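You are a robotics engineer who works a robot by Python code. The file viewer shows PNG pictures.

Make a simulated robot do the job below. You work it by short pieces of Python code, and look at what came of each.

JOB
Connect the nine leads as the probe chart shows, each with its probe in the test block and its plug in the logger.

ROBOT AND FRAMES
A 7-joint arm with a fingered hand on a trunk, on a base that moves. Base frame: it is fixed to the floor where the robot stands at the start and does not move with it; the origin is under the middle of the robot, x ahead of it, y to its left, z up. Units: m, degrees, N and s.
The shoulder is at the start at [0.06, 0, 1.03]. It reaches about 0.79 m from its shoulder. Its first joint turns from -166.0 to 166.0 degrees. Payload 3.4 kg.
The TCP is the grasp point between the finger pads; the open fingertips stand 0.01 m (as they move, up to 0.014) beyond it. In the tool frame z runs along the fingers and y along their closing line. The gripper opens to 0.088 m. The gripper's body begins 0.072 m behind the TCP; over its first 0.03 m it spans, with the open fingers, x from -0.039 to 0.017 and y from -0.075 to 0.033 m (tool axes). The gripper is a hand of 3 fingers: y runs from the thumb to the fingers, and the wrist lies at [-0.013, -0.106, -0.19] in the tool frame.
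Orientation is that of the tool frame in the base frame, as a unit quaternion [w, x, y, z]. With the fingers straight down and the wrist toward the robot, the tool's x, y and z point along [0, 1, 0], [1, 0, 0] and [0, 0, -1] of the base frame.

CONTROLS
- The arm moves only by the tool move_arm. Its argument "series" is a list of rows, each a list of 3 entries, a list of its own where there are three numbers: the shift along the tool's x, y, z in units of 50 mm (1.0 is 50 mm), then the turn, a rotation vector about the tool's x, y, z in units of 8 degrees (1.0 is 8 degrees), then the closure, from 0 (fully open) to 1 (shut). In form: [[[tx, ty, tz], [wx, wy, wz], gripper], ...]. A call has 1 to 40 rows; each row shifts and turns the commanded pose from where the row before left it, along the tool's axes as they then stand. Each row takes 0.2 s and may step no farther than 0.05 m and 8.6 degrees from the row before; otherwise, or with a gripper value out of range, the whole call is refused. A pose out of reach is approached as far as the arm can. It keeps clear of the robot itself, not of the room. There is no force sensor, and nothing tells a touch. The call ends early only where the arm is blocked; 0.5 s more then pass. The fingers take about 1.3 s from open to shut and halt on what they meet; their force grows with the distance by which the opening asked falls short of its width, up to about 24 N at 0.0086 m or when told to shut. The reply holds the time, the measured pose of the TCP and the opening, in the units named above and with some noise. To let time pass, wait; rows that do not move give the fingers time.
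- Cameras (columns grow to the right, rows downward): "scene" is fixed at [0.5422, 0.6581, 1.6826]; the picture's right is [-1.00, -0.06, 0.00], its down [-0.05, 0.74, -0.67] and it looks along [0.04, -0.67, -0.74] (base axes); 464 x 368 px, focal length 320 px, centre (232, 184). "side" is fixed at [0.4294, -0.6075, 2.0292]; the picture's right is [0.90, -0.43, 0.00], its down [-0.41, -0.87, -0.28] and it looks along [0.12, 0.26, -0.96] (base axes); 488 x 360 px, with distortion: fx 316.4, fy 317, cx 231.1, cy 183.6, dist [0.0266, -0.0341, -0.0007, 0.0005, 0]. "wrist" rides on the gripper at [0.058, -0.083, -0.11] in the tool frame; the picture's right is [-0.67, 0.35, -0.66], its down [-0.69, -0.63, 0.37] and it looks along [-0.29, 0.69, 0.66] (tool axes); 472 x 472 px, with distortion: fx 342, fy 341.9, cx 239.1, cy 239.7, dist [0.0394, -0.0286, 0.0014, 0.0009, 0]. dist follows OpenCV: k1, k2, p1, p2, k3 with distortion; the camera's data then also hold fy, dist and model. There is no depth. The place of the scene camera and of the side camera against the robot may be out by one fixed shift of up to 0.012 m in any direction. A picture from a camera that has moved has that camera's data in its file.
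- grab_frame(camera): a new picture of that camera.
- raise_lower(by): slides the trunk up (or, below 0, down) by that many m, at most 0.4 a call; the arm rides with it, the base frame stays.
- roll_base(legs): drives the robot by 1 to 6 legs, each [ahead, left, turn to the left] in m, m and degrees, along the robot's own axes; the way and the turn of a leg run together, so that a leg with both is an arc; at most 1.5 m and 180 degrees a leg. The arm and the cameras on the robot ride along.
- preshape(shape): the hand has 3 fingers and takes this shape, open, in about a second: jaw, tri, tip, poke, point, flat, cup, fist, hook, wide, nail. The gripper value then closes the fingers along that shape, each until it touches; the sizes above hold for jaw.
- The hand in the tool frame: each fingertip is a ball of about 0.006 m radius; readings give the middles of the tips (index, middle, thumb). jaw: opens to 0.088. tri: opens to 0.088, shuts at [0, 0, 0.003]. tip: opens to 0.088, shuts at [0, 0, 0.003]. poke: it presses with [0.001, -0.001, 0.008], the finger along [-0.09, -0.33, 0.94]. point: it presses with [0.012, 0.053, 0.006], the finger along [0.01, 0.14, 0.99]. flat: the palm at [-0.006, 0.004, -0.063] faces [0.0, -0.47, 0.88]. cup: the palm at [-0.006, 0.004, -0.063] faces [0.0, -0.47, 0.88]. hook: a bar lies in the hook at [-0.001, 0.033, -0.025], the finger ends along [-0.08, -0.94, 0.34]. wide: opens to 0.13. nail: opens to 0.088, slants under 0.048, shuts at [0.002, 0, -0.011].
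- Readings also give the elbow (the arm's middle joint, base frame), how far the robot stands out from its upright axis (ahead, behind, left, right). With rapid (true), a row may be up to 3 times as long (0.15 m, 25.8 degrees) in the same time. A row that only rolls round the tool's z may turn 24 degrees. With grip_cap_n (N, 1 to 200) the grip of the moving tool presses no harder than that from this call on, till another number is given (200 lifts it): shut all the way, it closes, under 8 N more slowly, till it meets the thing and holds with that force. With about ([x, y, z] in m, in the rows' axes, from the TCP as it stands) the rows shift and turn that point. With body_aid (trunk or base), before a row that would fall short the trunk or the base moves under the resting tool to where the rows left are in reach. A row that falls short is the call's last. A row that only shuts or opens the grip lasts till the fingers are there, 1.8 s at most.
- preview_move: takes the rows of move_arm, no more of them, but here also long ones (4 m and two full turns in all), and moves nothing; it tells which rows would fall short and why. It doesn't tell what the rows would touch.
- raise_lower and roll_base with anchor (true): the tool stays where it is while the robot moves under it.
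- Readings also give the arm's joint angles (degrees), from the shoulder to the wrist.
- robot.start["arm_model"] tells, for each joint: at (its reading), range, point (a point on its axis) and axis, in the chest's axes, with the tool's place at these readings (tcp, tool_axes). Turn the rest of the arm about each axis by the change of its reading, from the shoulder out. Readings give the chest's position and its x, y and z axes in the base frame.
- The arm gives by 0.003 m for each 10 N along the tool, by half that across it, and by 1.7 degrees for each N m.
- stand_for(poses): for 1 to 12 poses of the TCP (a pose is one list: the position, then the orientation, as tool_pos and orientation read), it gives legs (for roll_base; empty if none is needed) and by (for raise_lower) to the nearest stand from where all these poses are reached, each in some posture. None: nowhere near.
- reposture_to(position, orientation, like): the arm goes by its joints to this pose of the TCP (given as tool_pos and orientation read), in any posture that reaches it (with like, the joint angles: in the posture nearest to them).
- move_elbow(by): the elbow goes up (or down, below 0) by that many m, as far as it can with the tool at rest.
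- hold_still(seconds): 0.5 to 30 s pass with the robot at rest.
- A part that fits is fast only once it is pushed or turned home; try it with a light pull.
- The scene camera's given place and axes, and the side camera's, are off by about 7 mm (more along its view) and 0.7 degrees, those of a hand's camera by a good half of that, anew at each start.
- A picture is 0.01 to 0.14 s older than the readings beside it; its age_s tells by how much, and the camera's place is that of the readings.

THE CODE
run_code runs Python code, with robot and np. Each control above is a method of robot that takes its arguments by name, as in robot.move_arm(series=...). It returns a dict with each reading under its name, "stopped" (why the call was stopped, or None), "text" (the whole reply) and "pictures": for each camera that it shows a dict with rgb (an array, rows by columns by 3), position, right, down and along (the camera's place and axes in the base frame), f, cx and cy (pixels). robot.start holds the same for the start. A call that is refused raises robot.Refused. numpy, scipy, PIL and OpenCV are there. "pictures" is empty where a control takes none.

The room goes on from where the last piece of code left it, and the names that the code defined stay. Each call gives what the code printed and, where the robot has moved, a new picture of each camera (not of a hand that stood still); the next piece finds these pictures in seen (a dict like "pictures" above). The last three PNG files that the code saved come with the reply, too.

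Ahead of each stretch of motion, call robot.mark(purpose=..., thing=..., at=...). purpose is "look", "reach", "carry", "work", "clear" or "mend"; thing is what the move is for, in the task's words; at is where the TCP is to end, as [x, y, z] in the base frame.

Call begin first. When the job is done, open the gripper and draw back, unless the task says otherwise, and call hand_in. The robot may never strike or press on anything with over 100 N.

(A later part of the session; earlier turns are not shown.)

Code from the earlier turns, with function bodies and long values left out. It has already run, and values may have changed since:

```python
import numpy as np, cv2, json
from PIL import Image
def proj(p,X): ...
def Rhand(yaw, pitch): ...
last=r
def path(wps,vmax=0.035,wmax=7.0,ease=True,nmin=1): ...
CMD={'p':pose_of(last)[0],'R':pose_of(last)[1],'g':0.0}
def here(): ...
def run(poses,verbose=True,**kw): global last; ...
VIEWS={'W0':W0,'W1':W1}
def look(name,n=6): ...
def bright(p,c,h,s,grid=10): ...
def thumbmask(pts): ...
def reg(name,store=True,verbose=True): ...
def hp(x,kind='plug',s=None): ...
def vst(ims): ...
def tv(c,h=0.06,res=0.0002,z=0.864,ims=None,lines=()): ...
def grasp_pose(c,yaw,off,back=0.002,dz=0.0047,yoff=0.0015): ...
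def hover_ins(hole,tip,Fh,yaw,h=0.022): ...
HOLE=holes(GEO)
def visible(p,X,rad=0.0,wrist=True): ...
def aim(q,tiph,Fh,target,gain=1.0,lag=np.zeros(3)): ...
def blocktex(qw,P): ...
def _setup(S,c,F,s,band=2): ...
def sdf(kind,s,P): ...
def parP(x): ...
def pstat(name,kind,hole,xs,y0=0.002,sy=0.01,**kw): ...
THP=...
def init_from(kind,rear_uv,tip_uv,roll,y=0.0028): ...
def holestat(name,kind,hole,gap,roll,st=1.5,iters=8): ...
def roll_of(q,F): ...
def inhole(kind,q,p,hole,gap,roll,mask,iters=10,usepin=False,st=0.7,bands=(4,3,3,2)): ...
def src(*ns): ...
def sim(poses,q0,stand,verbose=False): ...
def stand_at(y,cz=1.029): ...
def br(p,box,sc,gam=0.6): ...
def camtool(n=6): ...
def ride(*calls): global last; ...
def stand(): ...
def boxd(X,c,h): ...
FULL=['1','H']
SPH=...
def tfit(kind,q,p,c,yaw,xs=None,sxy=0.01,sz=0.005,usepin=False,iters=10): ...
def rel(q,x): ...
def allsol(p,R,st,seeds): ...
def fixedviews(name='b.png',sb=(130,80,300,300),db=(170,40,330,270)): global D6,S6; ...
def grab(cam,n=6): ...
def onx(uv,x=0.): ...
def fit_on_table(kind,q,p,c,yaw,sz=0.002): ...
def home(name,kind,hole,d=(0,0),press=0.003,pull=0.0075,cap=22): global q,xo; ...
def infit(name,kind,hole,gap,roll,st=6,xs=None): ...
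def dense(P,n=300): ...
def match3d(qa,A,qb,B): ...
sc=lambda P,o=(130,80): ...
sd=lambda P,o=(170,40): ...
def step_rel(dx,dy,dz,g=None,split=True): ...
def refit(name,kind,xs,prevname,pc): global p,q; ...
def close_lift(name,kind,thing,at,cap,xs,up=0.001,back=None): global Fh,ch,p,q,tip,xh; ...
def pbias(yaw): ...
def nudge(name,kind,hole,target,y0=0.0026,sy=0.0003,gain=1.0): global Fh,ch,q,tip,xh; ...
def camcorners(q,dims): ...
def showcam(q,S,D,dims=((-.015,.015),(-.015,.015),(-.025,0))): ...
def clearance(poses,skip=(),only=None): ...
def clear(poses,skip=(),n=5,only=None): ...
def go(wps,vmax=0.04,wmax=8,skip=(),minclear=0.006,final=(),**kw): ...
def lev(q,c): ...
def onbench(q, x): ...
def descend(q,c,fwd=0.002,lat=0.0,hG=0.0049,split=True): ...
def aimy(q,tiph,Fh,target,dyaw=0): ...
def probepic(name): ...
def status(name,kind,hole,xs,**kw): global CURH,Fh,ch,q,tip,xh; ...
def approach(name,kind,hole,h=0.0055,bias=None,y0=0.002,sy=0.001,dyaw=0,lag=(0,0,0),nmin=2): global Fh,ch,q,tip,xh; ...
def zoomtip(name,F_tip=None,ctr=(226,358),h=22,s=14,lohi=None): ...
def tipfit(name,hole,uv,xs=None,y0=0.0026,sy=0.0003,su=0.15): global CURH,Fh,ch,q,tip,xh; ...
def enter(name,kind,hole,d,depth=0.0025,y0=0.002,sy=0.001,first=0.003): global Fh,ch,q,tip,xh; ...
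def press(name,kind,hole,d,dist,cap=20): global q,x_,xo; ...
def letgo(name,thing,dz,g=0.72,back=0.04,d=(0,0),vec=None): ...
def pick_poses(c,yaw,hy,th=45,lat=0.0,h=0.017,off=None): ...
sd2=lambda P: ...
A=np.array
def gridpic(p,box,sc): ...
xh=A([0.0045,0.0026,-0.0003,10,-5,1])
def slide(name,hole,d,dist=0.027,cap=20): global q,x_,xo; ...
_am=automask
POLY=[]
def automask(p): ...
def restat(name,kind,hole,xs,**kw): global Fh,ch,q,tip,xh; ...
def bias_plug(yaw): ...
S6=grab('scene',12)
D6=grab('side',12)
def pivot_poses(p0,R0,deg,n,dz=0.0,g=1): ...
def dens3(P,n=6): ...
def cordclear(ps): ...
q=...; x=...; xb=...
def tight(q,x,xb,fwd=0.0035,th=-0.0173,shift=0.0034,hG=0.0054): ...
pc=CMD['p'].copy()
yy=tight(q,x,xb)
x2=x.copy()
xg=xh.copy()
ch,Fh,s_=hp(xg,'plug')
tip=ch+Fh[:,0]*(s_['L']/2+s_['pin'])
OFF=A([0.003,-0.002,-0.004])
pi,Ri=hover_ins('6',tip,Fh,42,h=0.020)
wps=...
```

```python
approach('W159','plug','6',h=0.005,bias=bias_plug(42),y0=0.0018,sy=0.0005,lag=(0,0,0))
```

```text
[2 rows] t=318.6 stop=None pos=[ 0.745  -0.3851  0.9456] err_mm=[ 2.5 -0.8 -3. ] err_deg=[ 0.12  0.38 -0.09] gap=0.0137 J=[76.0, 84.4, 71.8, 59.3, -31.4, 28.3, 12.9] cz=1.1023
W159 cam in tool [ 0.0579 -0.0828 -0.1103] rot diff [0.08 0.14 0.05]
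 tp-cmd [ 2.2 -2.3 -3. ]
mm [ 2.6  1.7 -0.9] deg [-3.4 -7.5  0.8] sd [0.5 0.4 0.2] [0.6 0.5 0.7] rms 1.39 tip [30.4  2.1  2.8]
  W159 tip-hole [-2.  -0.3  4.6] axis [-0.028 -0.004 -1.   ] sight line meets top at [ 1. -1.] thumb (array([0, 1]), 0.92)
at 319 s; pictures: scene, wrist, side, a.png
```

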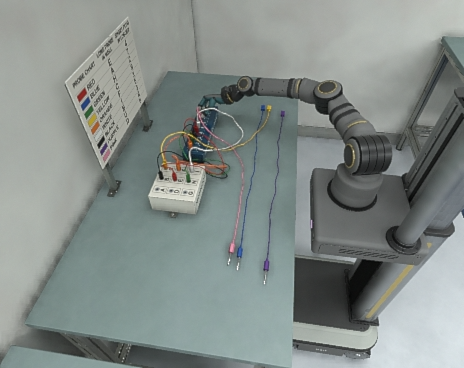

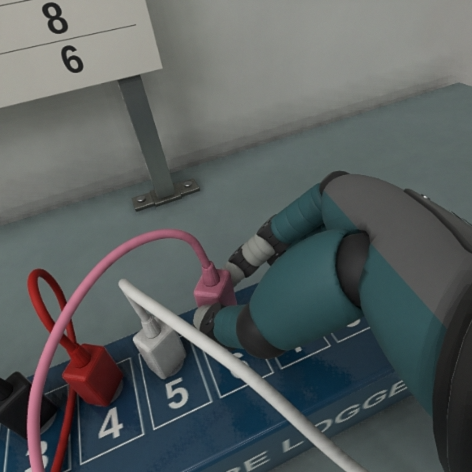

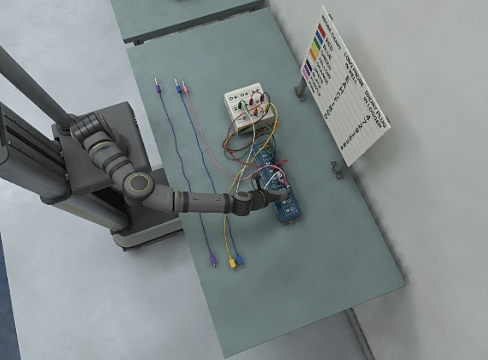

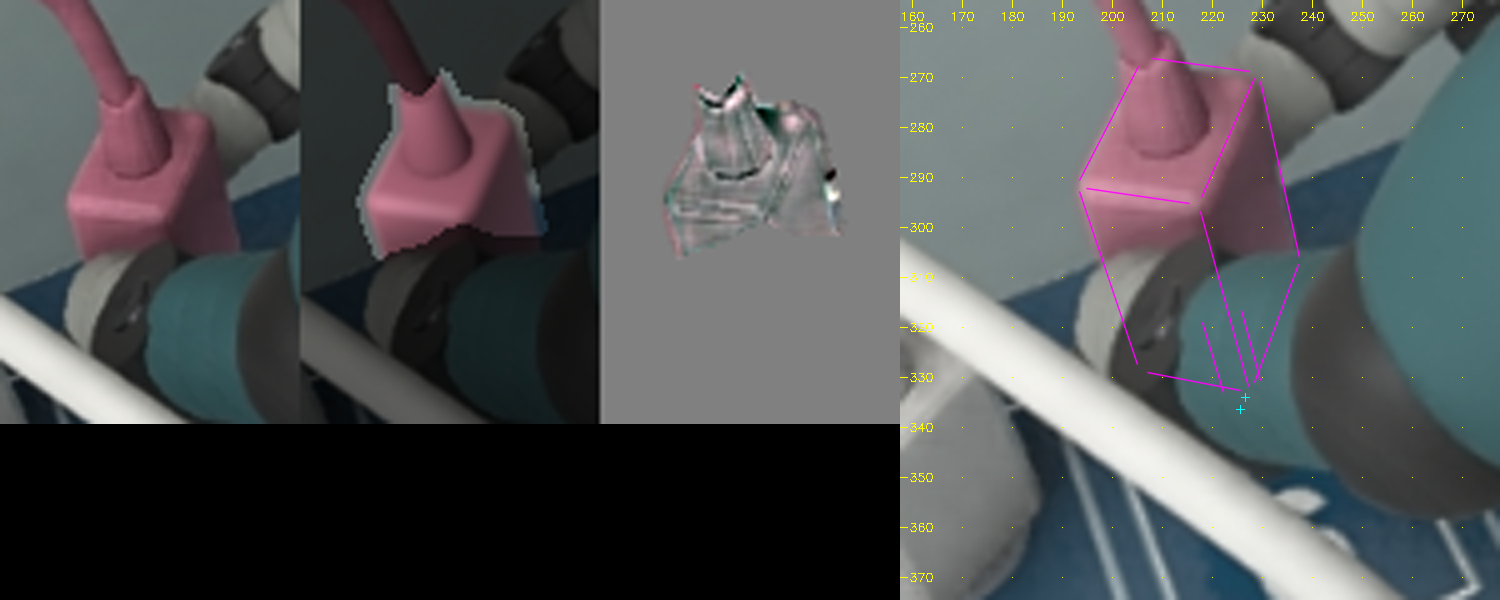

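```python
robot.mark(purpose='work',thing='pink plug into socket 6',at=list(CMD['p']+[0,0,-0.02]))
enter('W160','plug','6',(0.0009,0.0003),depth=0.004,y0=0.0018,sy=0.0005)
```

```text
[3 rows] t=319.7 stop=None pos=[ 0.7459 -0.3855  0.9377] err_mm=[ 2.5 -1.5 -2.3] err_deg=[ 0.12  0.38 -0.09] gap=0.0138 J=[75.6, 85.5, 71.8, 58.6, -31.4, 28.0, 11.9] cz=1.1023
W160 cam in tool [ 0.0566 -0.083  -0.1106] rot diff [0.01 0.05 0.15]
 tp-cmd [ 2.  -2.6 -2.4]
mm [ 1.3  1.4 -1.1] deg [-2.6 -6.4  2.2] sd [0.5 0.3 0.2] [0.7 0.3 0.3] rms 1.78 tip [29.2  2.6  1.9]
  W160 tip-hole [-0.6 -0.2 -2.1] axis [ 0.001 -0.006 -1.   ] sight line meets top at [-2.   0.2] thumb (array([ 12, -19]), 0.65)
at 320 s; pictures: scene, wrist, side, a.png
```

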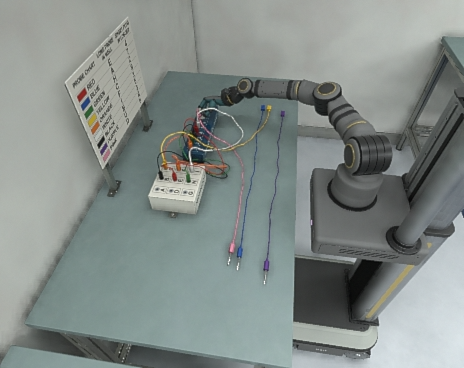

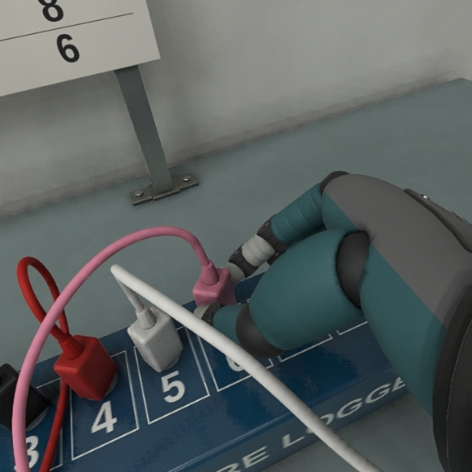

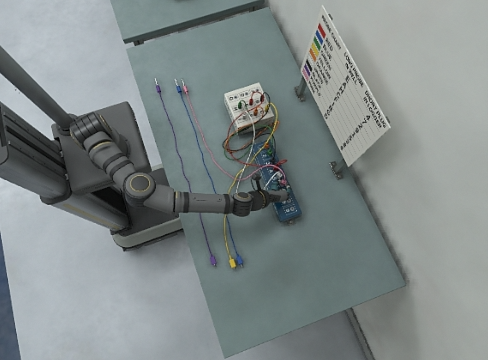

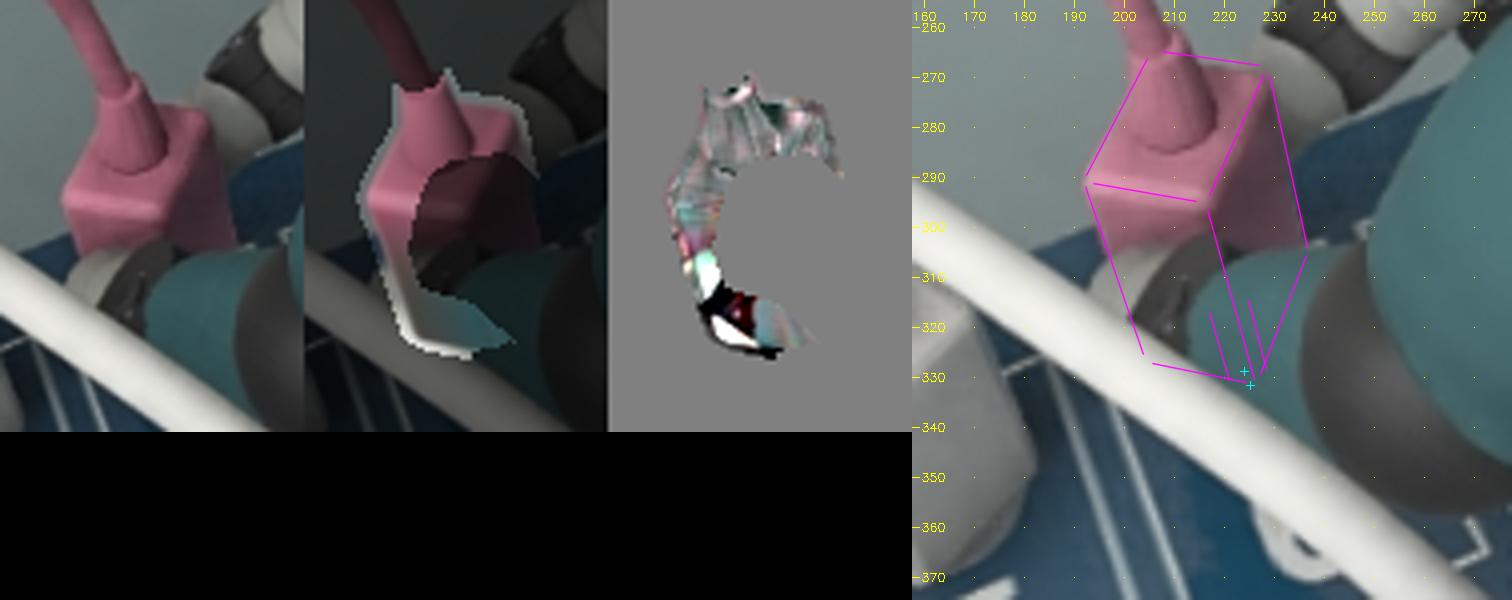

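```python
FORCE=[None]; WHITE=[False]
def automask(p):
    m=_am(p).copy()
    if FORCE[0] is not None or p['thumb'][1]<0.8:
        d=A(FORCE[0] if FORCE[0] is not None else (0,-2)); w=np.clip((262-THP[:,0])/50,0.3,1.15)[:,None]; m=thumbmask(THP+d*w+.5).copy()
    for P_ in POLY: cv2.fillPoly(m,[np.round(A(P_)).astype(np.int32)],1)
    if WHITE[0]:
        a=p['f32'] if 'f32' in p else p['rgb'].astype(float); wm=((a.min(2)>150)&(a.max(2)-a.min(2)<25)).astype(np.uint8)
        m|=cv2.dilate(cv2.morphologyEx(wm,cv2.MORPH_OPEN,np.ones((5,5),np.uint8)),np.ones((9,9),np.uint8))
    return m
WHITE[0]=True; FORCE[0]=(0,1)
restat('W160','plug','6',A([0.0025,0.0017,-0.001,-3,-7,1]),y0=0.0018,sy=0.0005)
```

```text
mm [ 1.9  1.4 -1.2] deg [-1.1 -6.8  0.8] sd [0.5 0.4 0.2] [0.5 0.5 0.7] rms 1.43 tip [29.8  1.9  2.1]
  W160 tip-hole [-1.1  0.3 -2.7] axis [-0.021  0.007 -1.   ] sight line meets top at [-2.9  0.7] thumb (array([ 12, -19]), 0.65)
at 320 s; pictures: a.png
```

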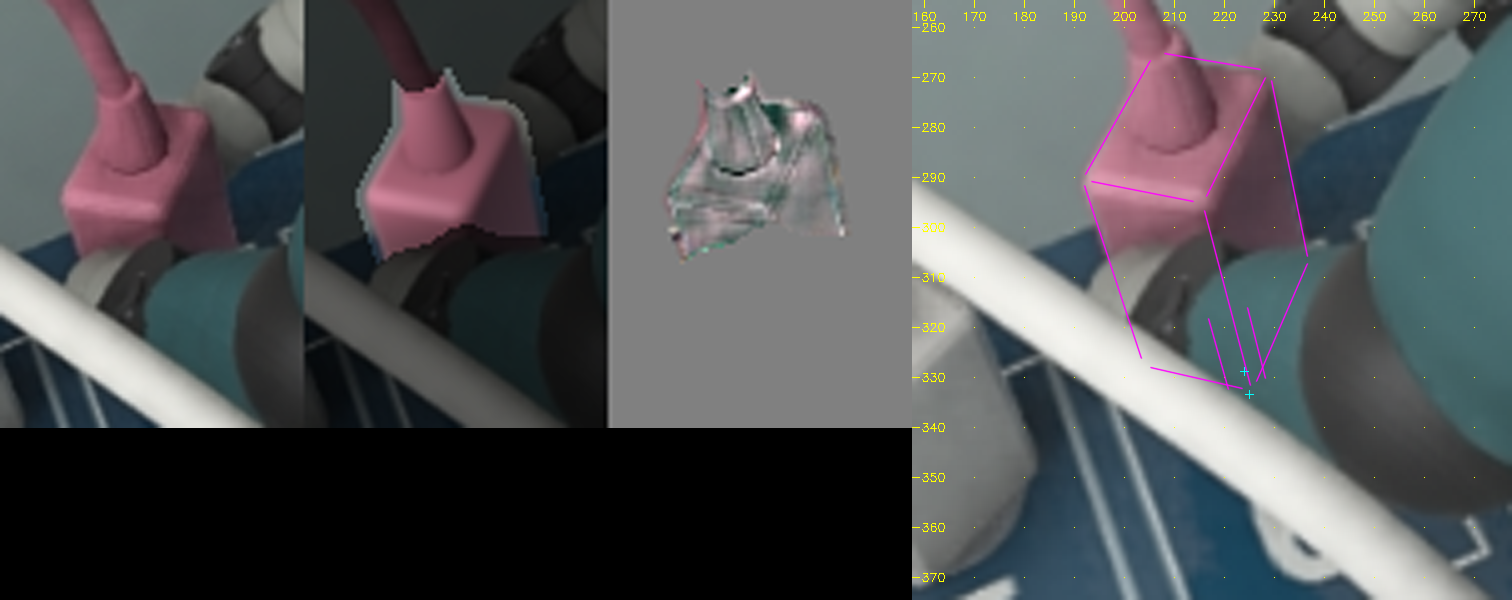

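```python
FORCE[0]=(0,-5); xo=A([0,0,0.003,roll_of(q,Fh),0,0.]); press('W161','plug','6',(0.0001,0.0018),dist=0.018,cap=24)
```

```text
[3 rows] t=320.7 stop=None pos=[ 0.7432 -0.3853  0.9262] err_mm=[-0.3 -3.1  4.2] err_deg=[ 0.09 -0.12 -0.22] gap=0.0116 J=[75.6, 87.4, 71.8, 58.2, -31.3, 27.0, 10.2] cz=1.1029
W161 cam in tool [ 0.0579 -0.0813 -0.108 ] rot diff [0.11 0.18 0.04]
 tp-cmd [ 0.8 -4.3  3. ]
  try 0.5 1.42  try 0.5 1.42
 in hole: lateral [-0.1 -0.1] gap mm 0.5 +- 0.5 roll,tilt [-138.5   -0.1    0. ] rms 1.42 centre in F0 [ 0.2  2.5 -2.3]
 thumb (array([ -1, -10]), 0.37)
 free tilt: lat [-0.2 -0.3] gap 0.5 ang [-138.5   -0.3    0.2] sd [0.7 0.4 0.9] rms 1.42 centre off axis [-0.1 -0.2] in F0 [ 0.2  2.6 -2.2]
at 321 s; pictures: scene, wrist, side, a.png
```

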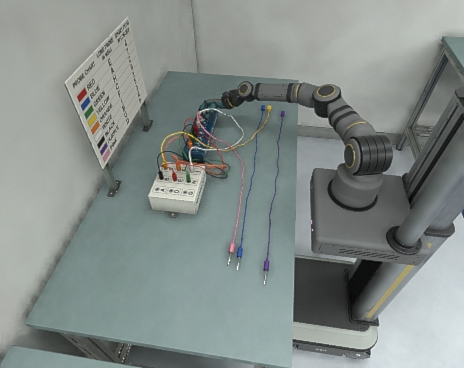

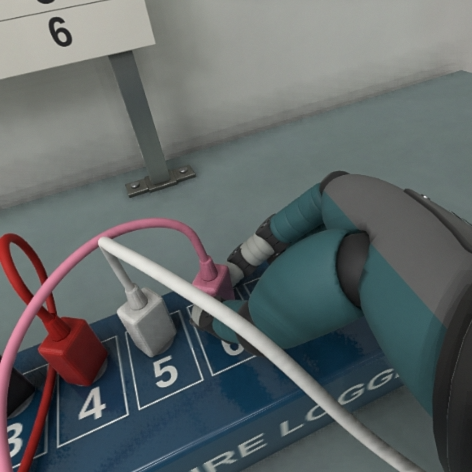

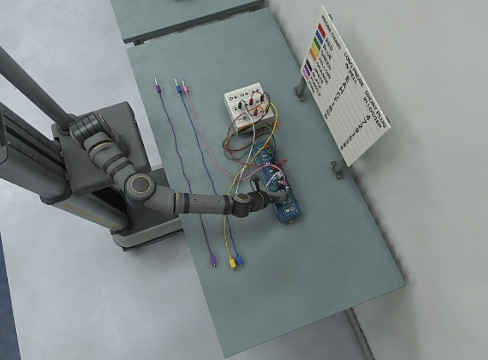

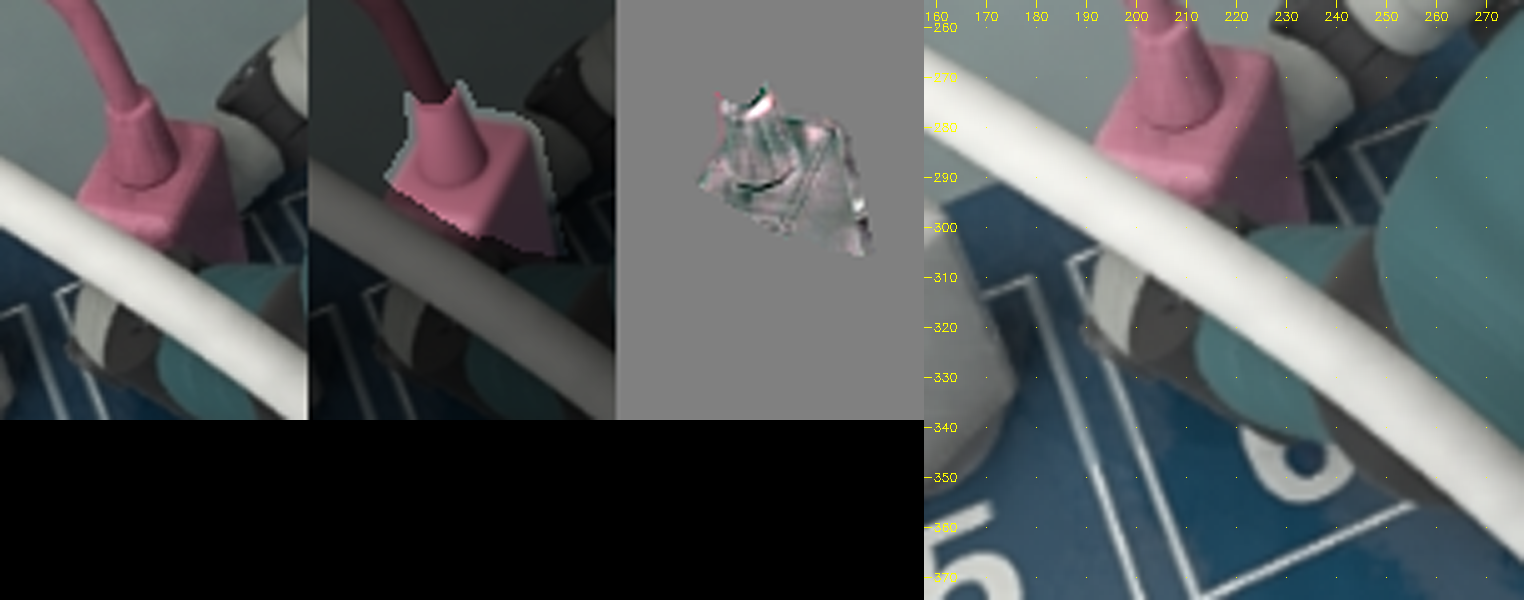

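```python
FORCE[0]=None
p0,R0,_=here(); run([(p0+[0.0002,0.0002,-0.0009],R0,1)])
q=letgo('W162','pink plug',0.0082,g=0.72,vec=(-0.024,-0.036,0.05),d=(-0.0005,-0.0012)); FULL.append('6')
x_,c_,F_=infit('W162','plug','6',0.0,-138.5,st=1.0); WHITE[0]=False; infit('W162','plug','5',0.0,-157.3,st=1.0)
u=proj(q,HOLE['6']+[0,0.02,0.012])[0]; Image.fromarray(bright(VIEWS['W162'],u,90,6)).save('a.png')
fixedviews('b.png',sb=(160,80,300,290),db=(160,70,340,280))
Image.fromarray(tv((0.47,-0.55),h=0.08,res=0.0002,z=0.866,ims=(S6,D6))).save('c.png')
```

```text
[1 rows] t=321.2 stop=None pos=[ 0.7433 -0.3853  0.926 ] err_mm=[-0.4 -3.3  4.9] err_deg=[-0.   -0.16 -0.27] gap=0.0115 J=[75.6, 87.5, 71.9, 58.2, -31.3, 27.0, 10.1] cz=1.1028
[6 rows] t=323.6 stop=None pos=[ 0.7209 -0.4222  0.9758] err_mm=[ 1.7 -3.  -3.5] err_deg=[ 0.11  0.55 -0.2 ] gap=0.0257 J=[77.0, 83.8, 75.9, 51.9, -31.2, 37.4, 10.1] cz=1.1006
W162 cam in tool [ 0.058  -0.0824 -0.1092] rot diff [0.1  0.01 0.01]
W162 reg 9 feats {} d [-0.7 -0.8  0.9] [-0.06 -0.03  0.09] sd [0.1 0.1 0.3] tp-cmd [ 2.1 -4.  -3. ]
 free tilt: lat [-0.5  0. ] gap 0.5 ang [-136.6   -0.1    0.6] sd [0.6 0.2 0.4] rms 1.39 centre off axis [-0.3  0.1] in F0 [ 55.9  -7.9 -38.2]
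 free tilt: lat [-0.4 -0.2] gap 1.8 ang [-157.6    0.2   -1.5] sd [0.4 0.2 0.3] rms 2.0 centre off axis [-1.  -0.2] in F0 [ 57.8 -30.  -60.8]
at 324 s; pictures: scene, wrist, side, a.png, b.png, c.png
```

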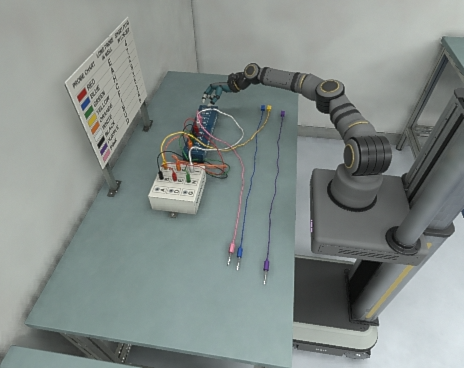

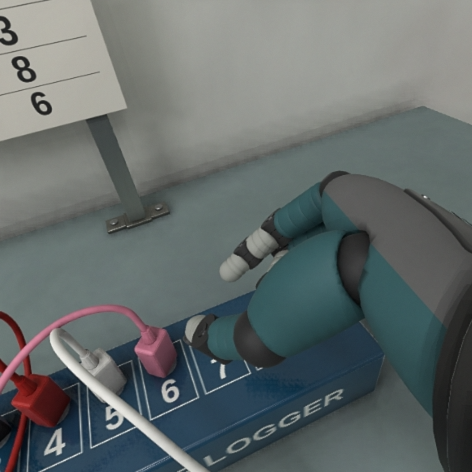

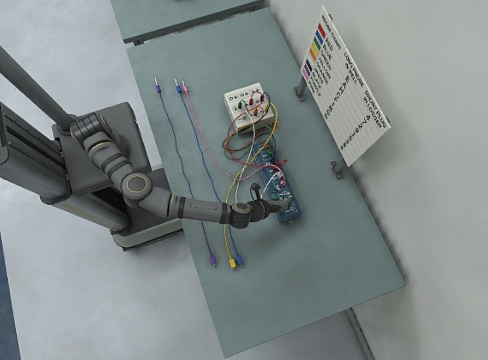

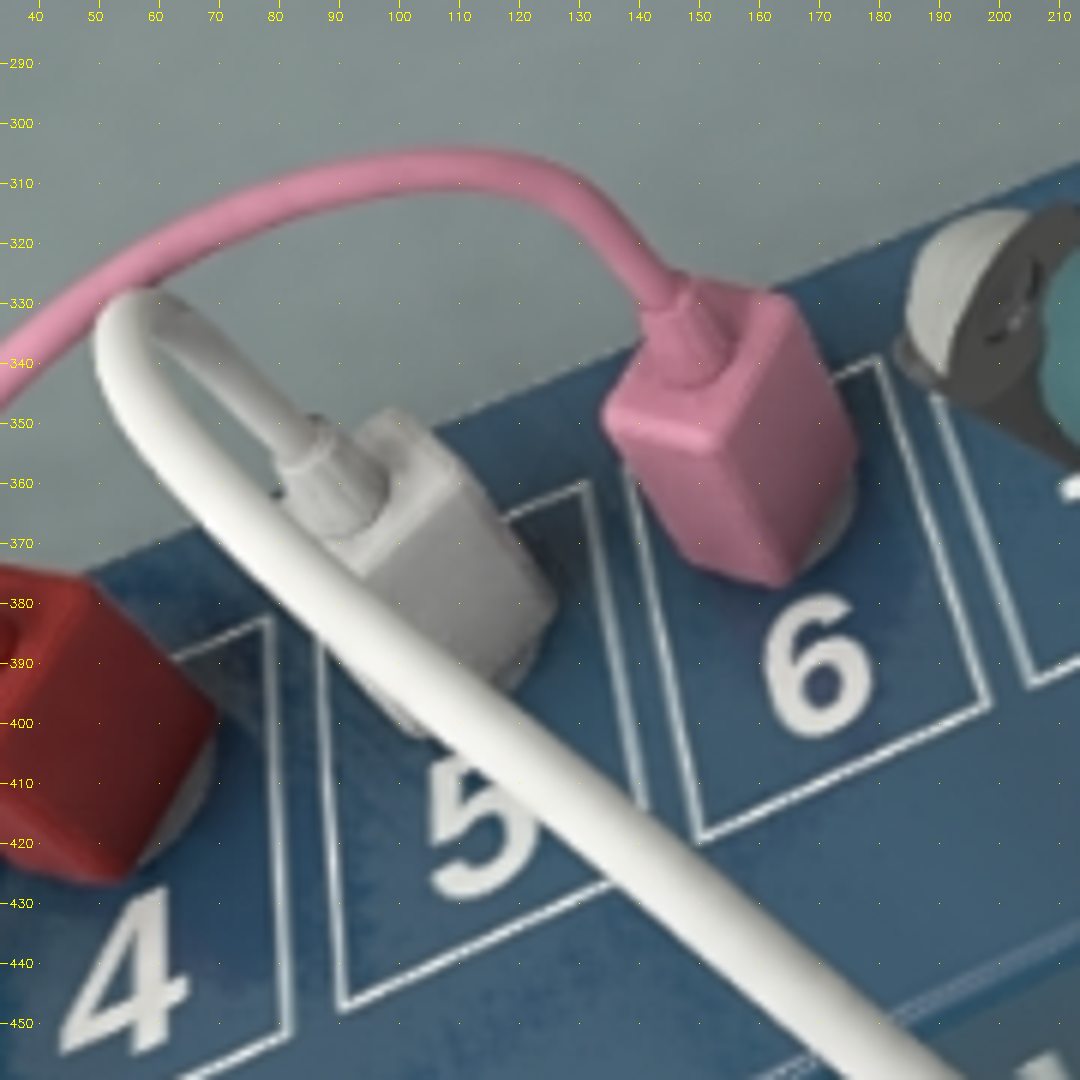

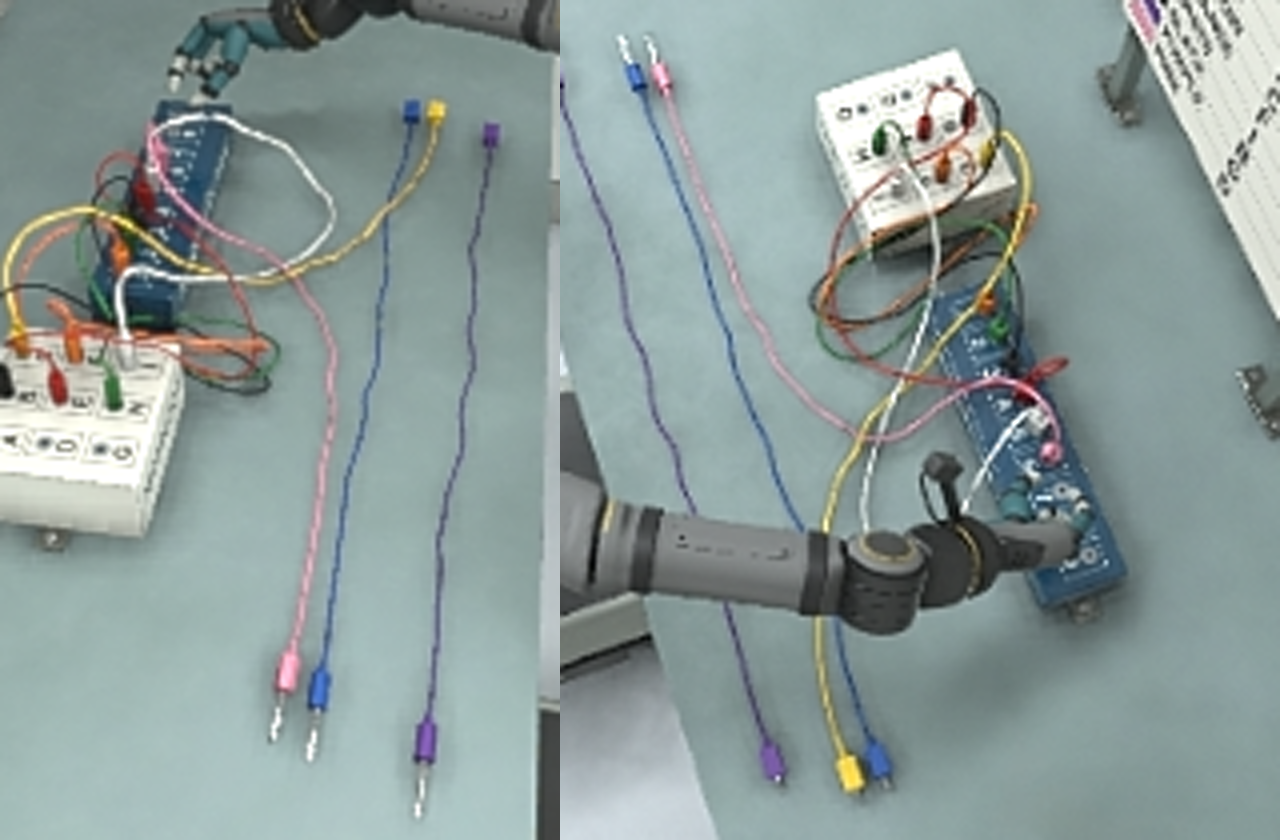

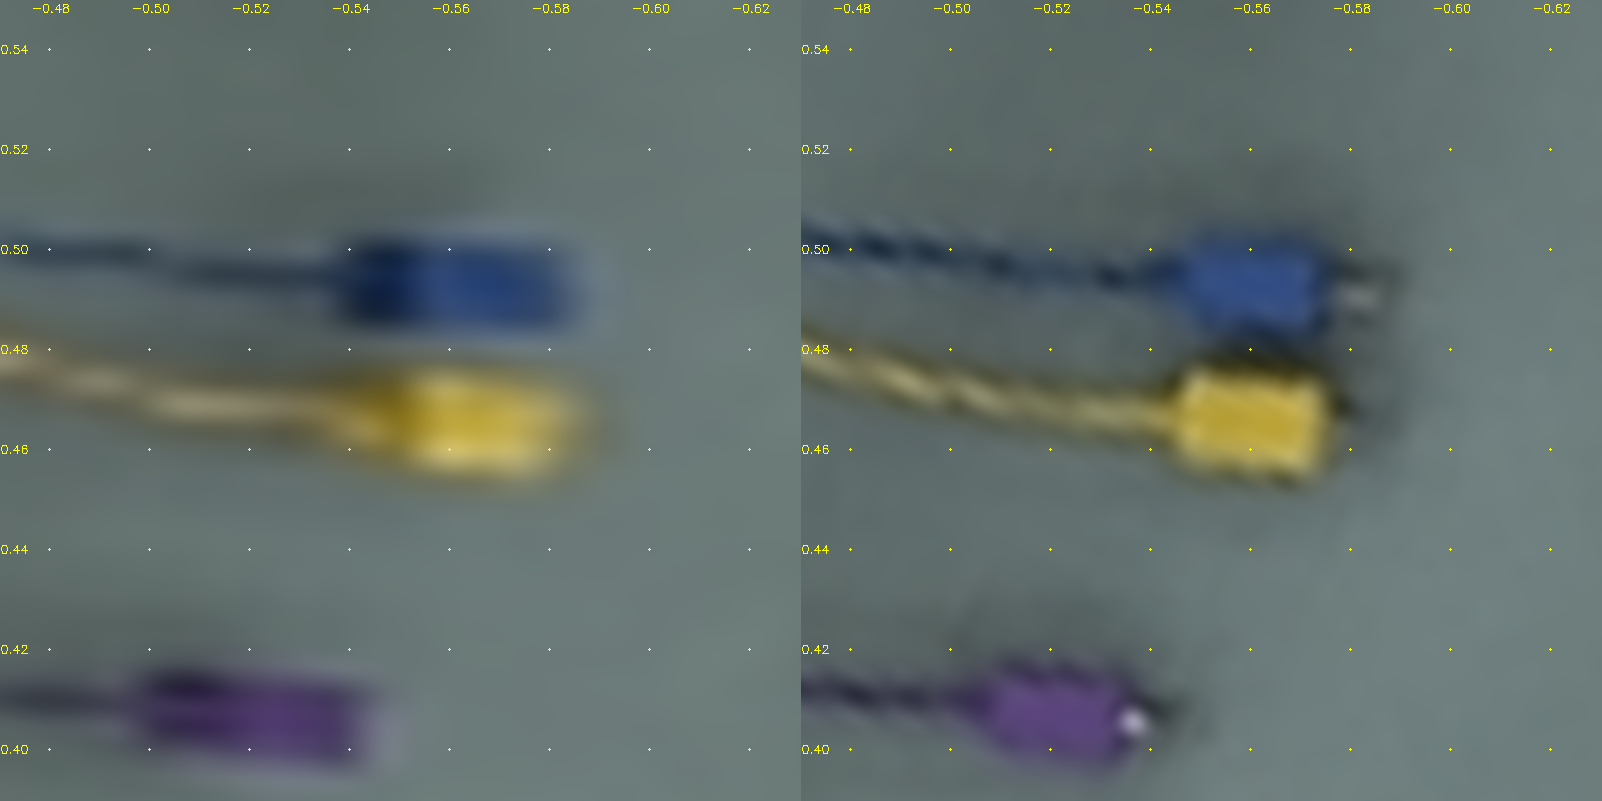

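```python
c=A([0.4935,-0.5605]); OFF=A([0.002,-0.001,-0.0015])
ph,pg,Rg=pick_poses(c,-94,-94,lat=-0.0035,h=0.017)
wps=[(A((0.665,-0.48,0.99)),Rhand(50,58),0.74),(A((0.56,-0.535,0.965)),Rhand(70,100),0.76),(ph+[0.004,0.006,0.026],Rg,0.76),(ph,Rg,0.76)]
robot.mark(purpose='reach',thing='blue plug',at=list(pg))
assert cordclear(path([here()]+wps,vmax=0.02))>5
go(wps,final=[(pg,Rg,0.76)],minclear=0.001,grip_cap_n=15)
p=look('W163',10); q=reg('W163'); x,a=fit_on_table('plug',q,p,c,-94); xb,b=fit_on_table('plug',q,p,A([0.466,-0.560]),-95); print(lev(q,x)[0]*1000,lev(q,xb)[0]*1000,last['fingertips'])
Image.fromarray(vst([a,b])).save('a.png')
```

```text
cords [(55, 'thumb', 'white', 0), (56, 'thumb2', 'white', 0), (70, 'palm', 'white', 0), (74, 'tcp', 'white', 0)]
clear mm: [(18, 'tcp', 'table', 14), (28, 'thumb2', 'table', 14), (37, 'index', 'table', 14), (42, 'thumb', 'table', 14), (47, 'mid2', 'table', 14)]
clear mm: [(11, 'thumb2', 'table', 0), (20, 'index', 'table', 0), (25, 'thumb', 'table', 0), (30, 'mid2', 'table', 0), (32, 'mid', 'table', 0)]
[15 rows] t=327.3 stop=None pos=[ 0.4956 -0.5527  0.8845] err_mm=[ 0.1 -0.1 -1.1] err_deg=[ 0.26  0.18 -0.2 ] gap=0.0217 J=[104.5, 74.1, 62.1, 89.2, -130.1, 18.1, 9.1] cz=1.102
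W163 cam in tool [ 0.0592 -0.0834 -0.1089] rot diff [-0.01  0.06  0.04]
W163 no features; tp-cmd [-0.3  0.  -2.7]
edge [  0.4935  -0.5619   0.8638 -93.0013] 0.12 51  photo [  0.493   -0.5608   0.8643 -93.8263] sd [0.0003 0.0005 0.0002 0.261 ] rms 1.17
edge [  0.4655  -0.5597   0.8644 -94.0778] 0.11 84  photo [  0.4652  -0.5587   0.8647 -95.0914] sd [0.0001 0.0004 0.0002 0.1338] rms 1.41
[  6.2559  -1.6128 -16.5542] [  6.1633 -29.4752 -16.0965] [[0.0008, 0.0161, 0.0025], [-0.007, -0.0028, -0.0405], [0.0004, -0.0171, 0.0037]]
at 327 s; pictures: scene, wrist, side, a.png
```

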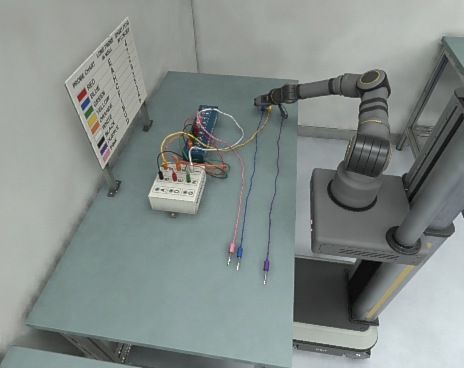

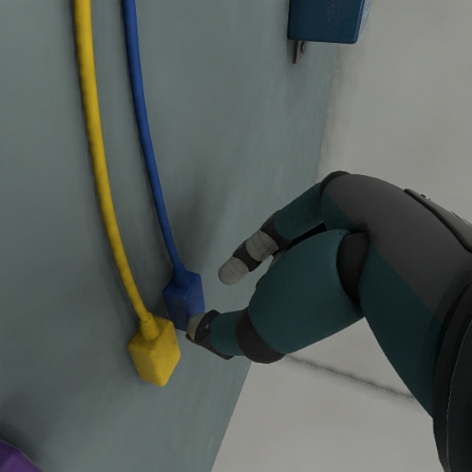

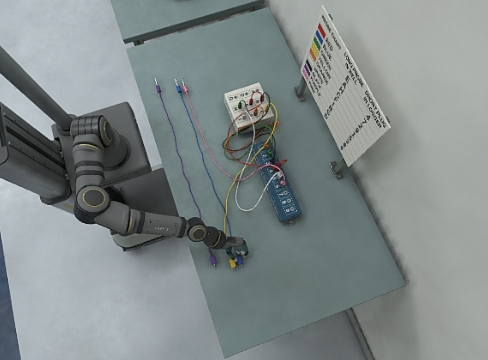

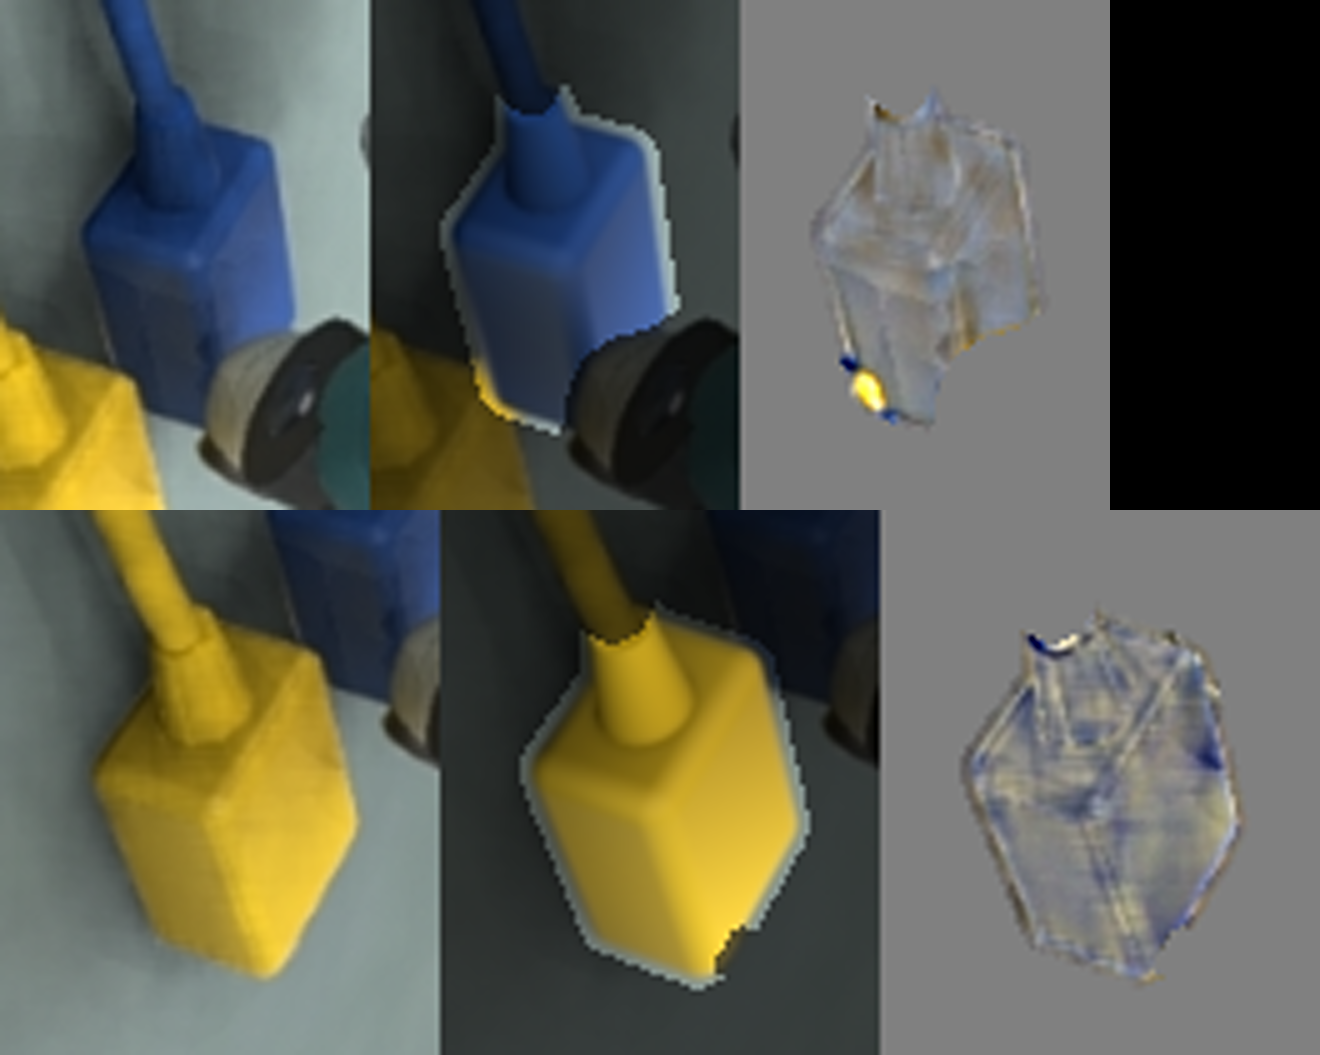

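```python
pc=CMD['p'].copy(); yy=tight(q,x,xb,fwd=0.0042,th=-0.0178,shift=0.0036,hG=0.0053)
x2=x.copy(); x2[:3]+=yy*0.004
xs=refit('W164','plug',[x2],'W163',pc)
```

```text
gap mm 10.9 step [ 2.1 -2.2  0. ]
[4 rows] t=328.6 stop=None pos=[ 0.5014 -0.556   0.8682] err_mm=[ 0.2 -0.9  0.3] err_deg=[-0.03  0.12 -0.17] gap=0.0202 J=[103.0, 77.9, 62.3, 86.5, -133.6, 18.8, 9.6] cz=1.1016
W164 cam in tool [ 0.0588 -0.0837 -0.1102] rot diff [ 0.03 -0.01  0.09]
 lag change [-0.1 -0.1  2.4]
photo [  0.4978  -0.5595   0.8656 -95.1153] sd [0.0007 0.0009 0.0003 0.6781] rms 1.08
centre in F0 [ 2.4 -2.7  0.1]
at 329 s; pictures: scene, wrist, side, a.png
```

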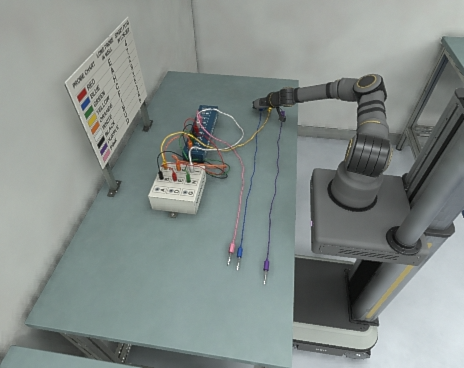

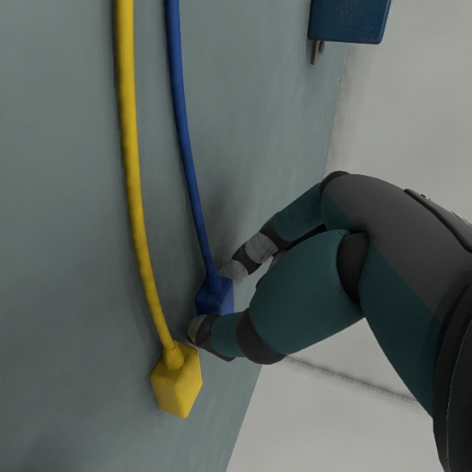

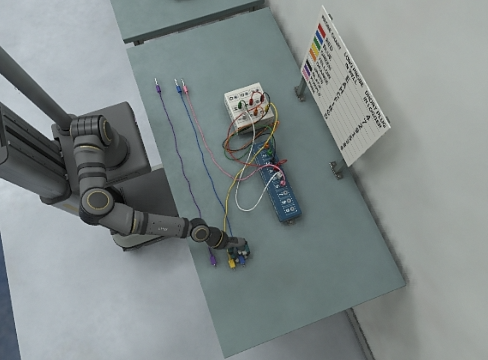

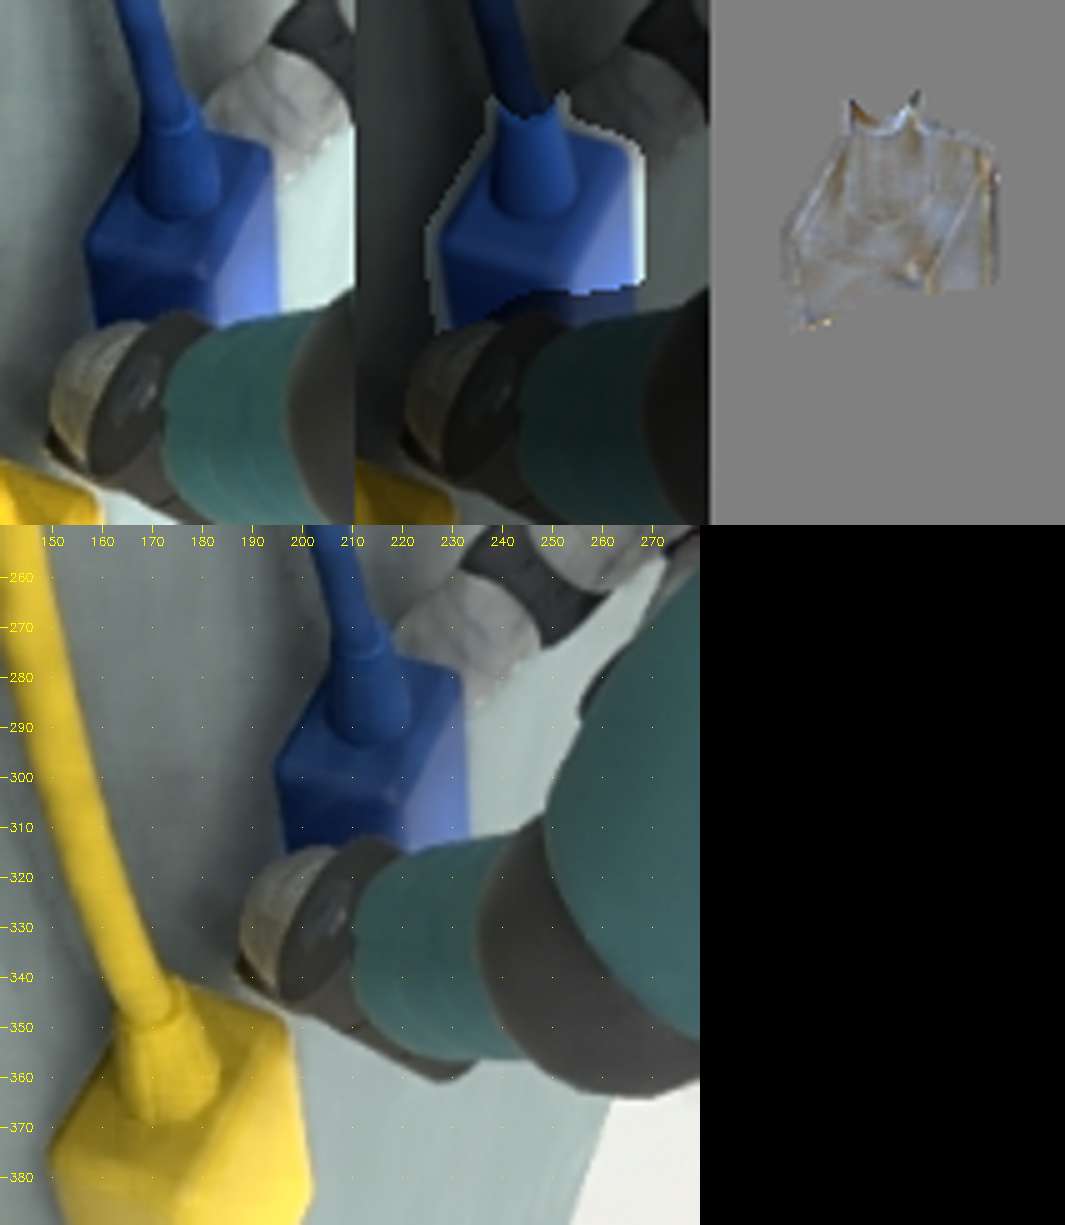

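```python
close_lift('W165','plug','blue plug to socket 7',HOLE['7']+[0,0,0.017],15,[[0.003,0.002,-0.0003,0,0,0]],up=0.0003); print(last['fingertips'])
assert 0.012<last['finger_gap']<0.019 and abs(xh[0])<0.007 and abs(xh[2])<0.003 and abs(xh[4])<8
xg=xh.copy(); xg[4]=-5; xg[5]=1; ch,Fh,s_=hp(xg,'plug'); tip=ch+Fh[:,0]*(s_['L']/2+s_['pin'])
OFF=A([0.002,-0.002,-0.003]); pi,Ri=hover_ins('7',tip,Fh,38,h=0.019)
wps=[(A((0.565,-0.525,0.965)),Rhand(74,102),1),(A((0.67,-0.475,0.995)),Rhand(50,62),1),(pi+[-0.008,-0.006,0.018],Ri,1),(pi,Ri,1)]
assert cordclear(path([here()]+wps,vmax=0.02)+[(pi+[0,0,-0.036],Ri,1)])>4
go(wps,vmax=0.035,wmax=7.5,final=[(pi+[0,0,-0.02],Ri,1),(pi+[0,0,-0.036],Ri,1)],minclear=0.002)
WHITE[0]=True
status('W166','plug','7',xg,y0=0.0018,sy=0.0006)
fixedviews('b.png',sb=(160,80,300,290),db=(160,70,340,280))
```

```text
[2 rows] t=329.9 stop=None pos=[ 0.5026 -0.555   0.8681] err_mm=[ 1.4  0.1 -0.1] err_deg=[-0.   -0.   -0.03] gap=0.0159 J=[103.1, 78.0, 62.5, 86.6, -133.7, 18.7, 9.7] cz=1.1016
[3 rows] t=331.1 stop=None pos=[ 0.5027 -0.5432  0.9067] err_mm=[ 0.7 -0.1 -3.2] err_deg=[ 0.26  0.12 -0.35] gap=0.0146 J=[104.5, 70.2, 63.2, 91.9, -127.1, 19.6, 9.6] cz=1.1012
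W165 cam in tool [ 0.0584 -0.0824 -0.11  ] rot diff [ 0.11 -0.02 -0.14]
mm [ 4.4  1.2 -0.5] deg [-1.8 -1.7 -0.6] sd [0.6 0.5 0.3] [0.5 0.5 1. ] rms 1.05 tip [32.5  0.9  0.3]
[[0.0001, 0.012, 0.0034], [-0.0067, -0.0016, -0.0504], [-0.0011, -0.0128, 0.0022]]
cords [(30, 'flange', 'white', 18), (38, 'palm', 'white', 18), (50, 'thumb', 'white', 16), (52, 'thumb2', 'white', 17)]
clear mm: [(27, 'tcp', '6', 15), (38, 'thumb2', '6', 15), (48, 'tcp', 'logger', 15), (49, 'tcp', 'table', 0), (53, 'tcp', '5', 15)]
clear mm: [(19, 'thumb2', '6', 1), (22, 'thumb2', 'logger', 1), (24, 'mid', 'logger', 1), (27, 'mid2', 'logger', 1), (32, 'index', 'logger', 1)]
[16 rows] t=335.2 stop=None pos=[ 0.7436 -0.4197  0.9625] err_mm=[ 2.1 -3.6 -2.4] err_deg=[ 0.45  0.27 -0.23] gap=0.0155 J=[74.4, 85.4, 76.5, 52.1, -40.2, 32.0, 18.8] cz=1.0995
W166 cam in tool [ 0.0572 -0.0833 -0.1102] rot diff [0.14 0.14 0.04]
 tp-cmd [ 1.8 -5.1 -2.1]
mm [ 4.6  1.7 -0.1] deg [-2.5 -7.1 -0.5] sd [0.4 0.4 0.2] [0.6 0.4 0.6] rms 1.28 tip [32.4  1.5  3.4]
  W166 tip-hole [-1.6 -3.6 19.8] axis [-0.048  0.002 -0.999] sight line meets top at [10.6 -7.9] thumb (array([-1,  4]), 0.96)
at 335 s; pictures: scene, wrist, side, a.png, b.png
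```

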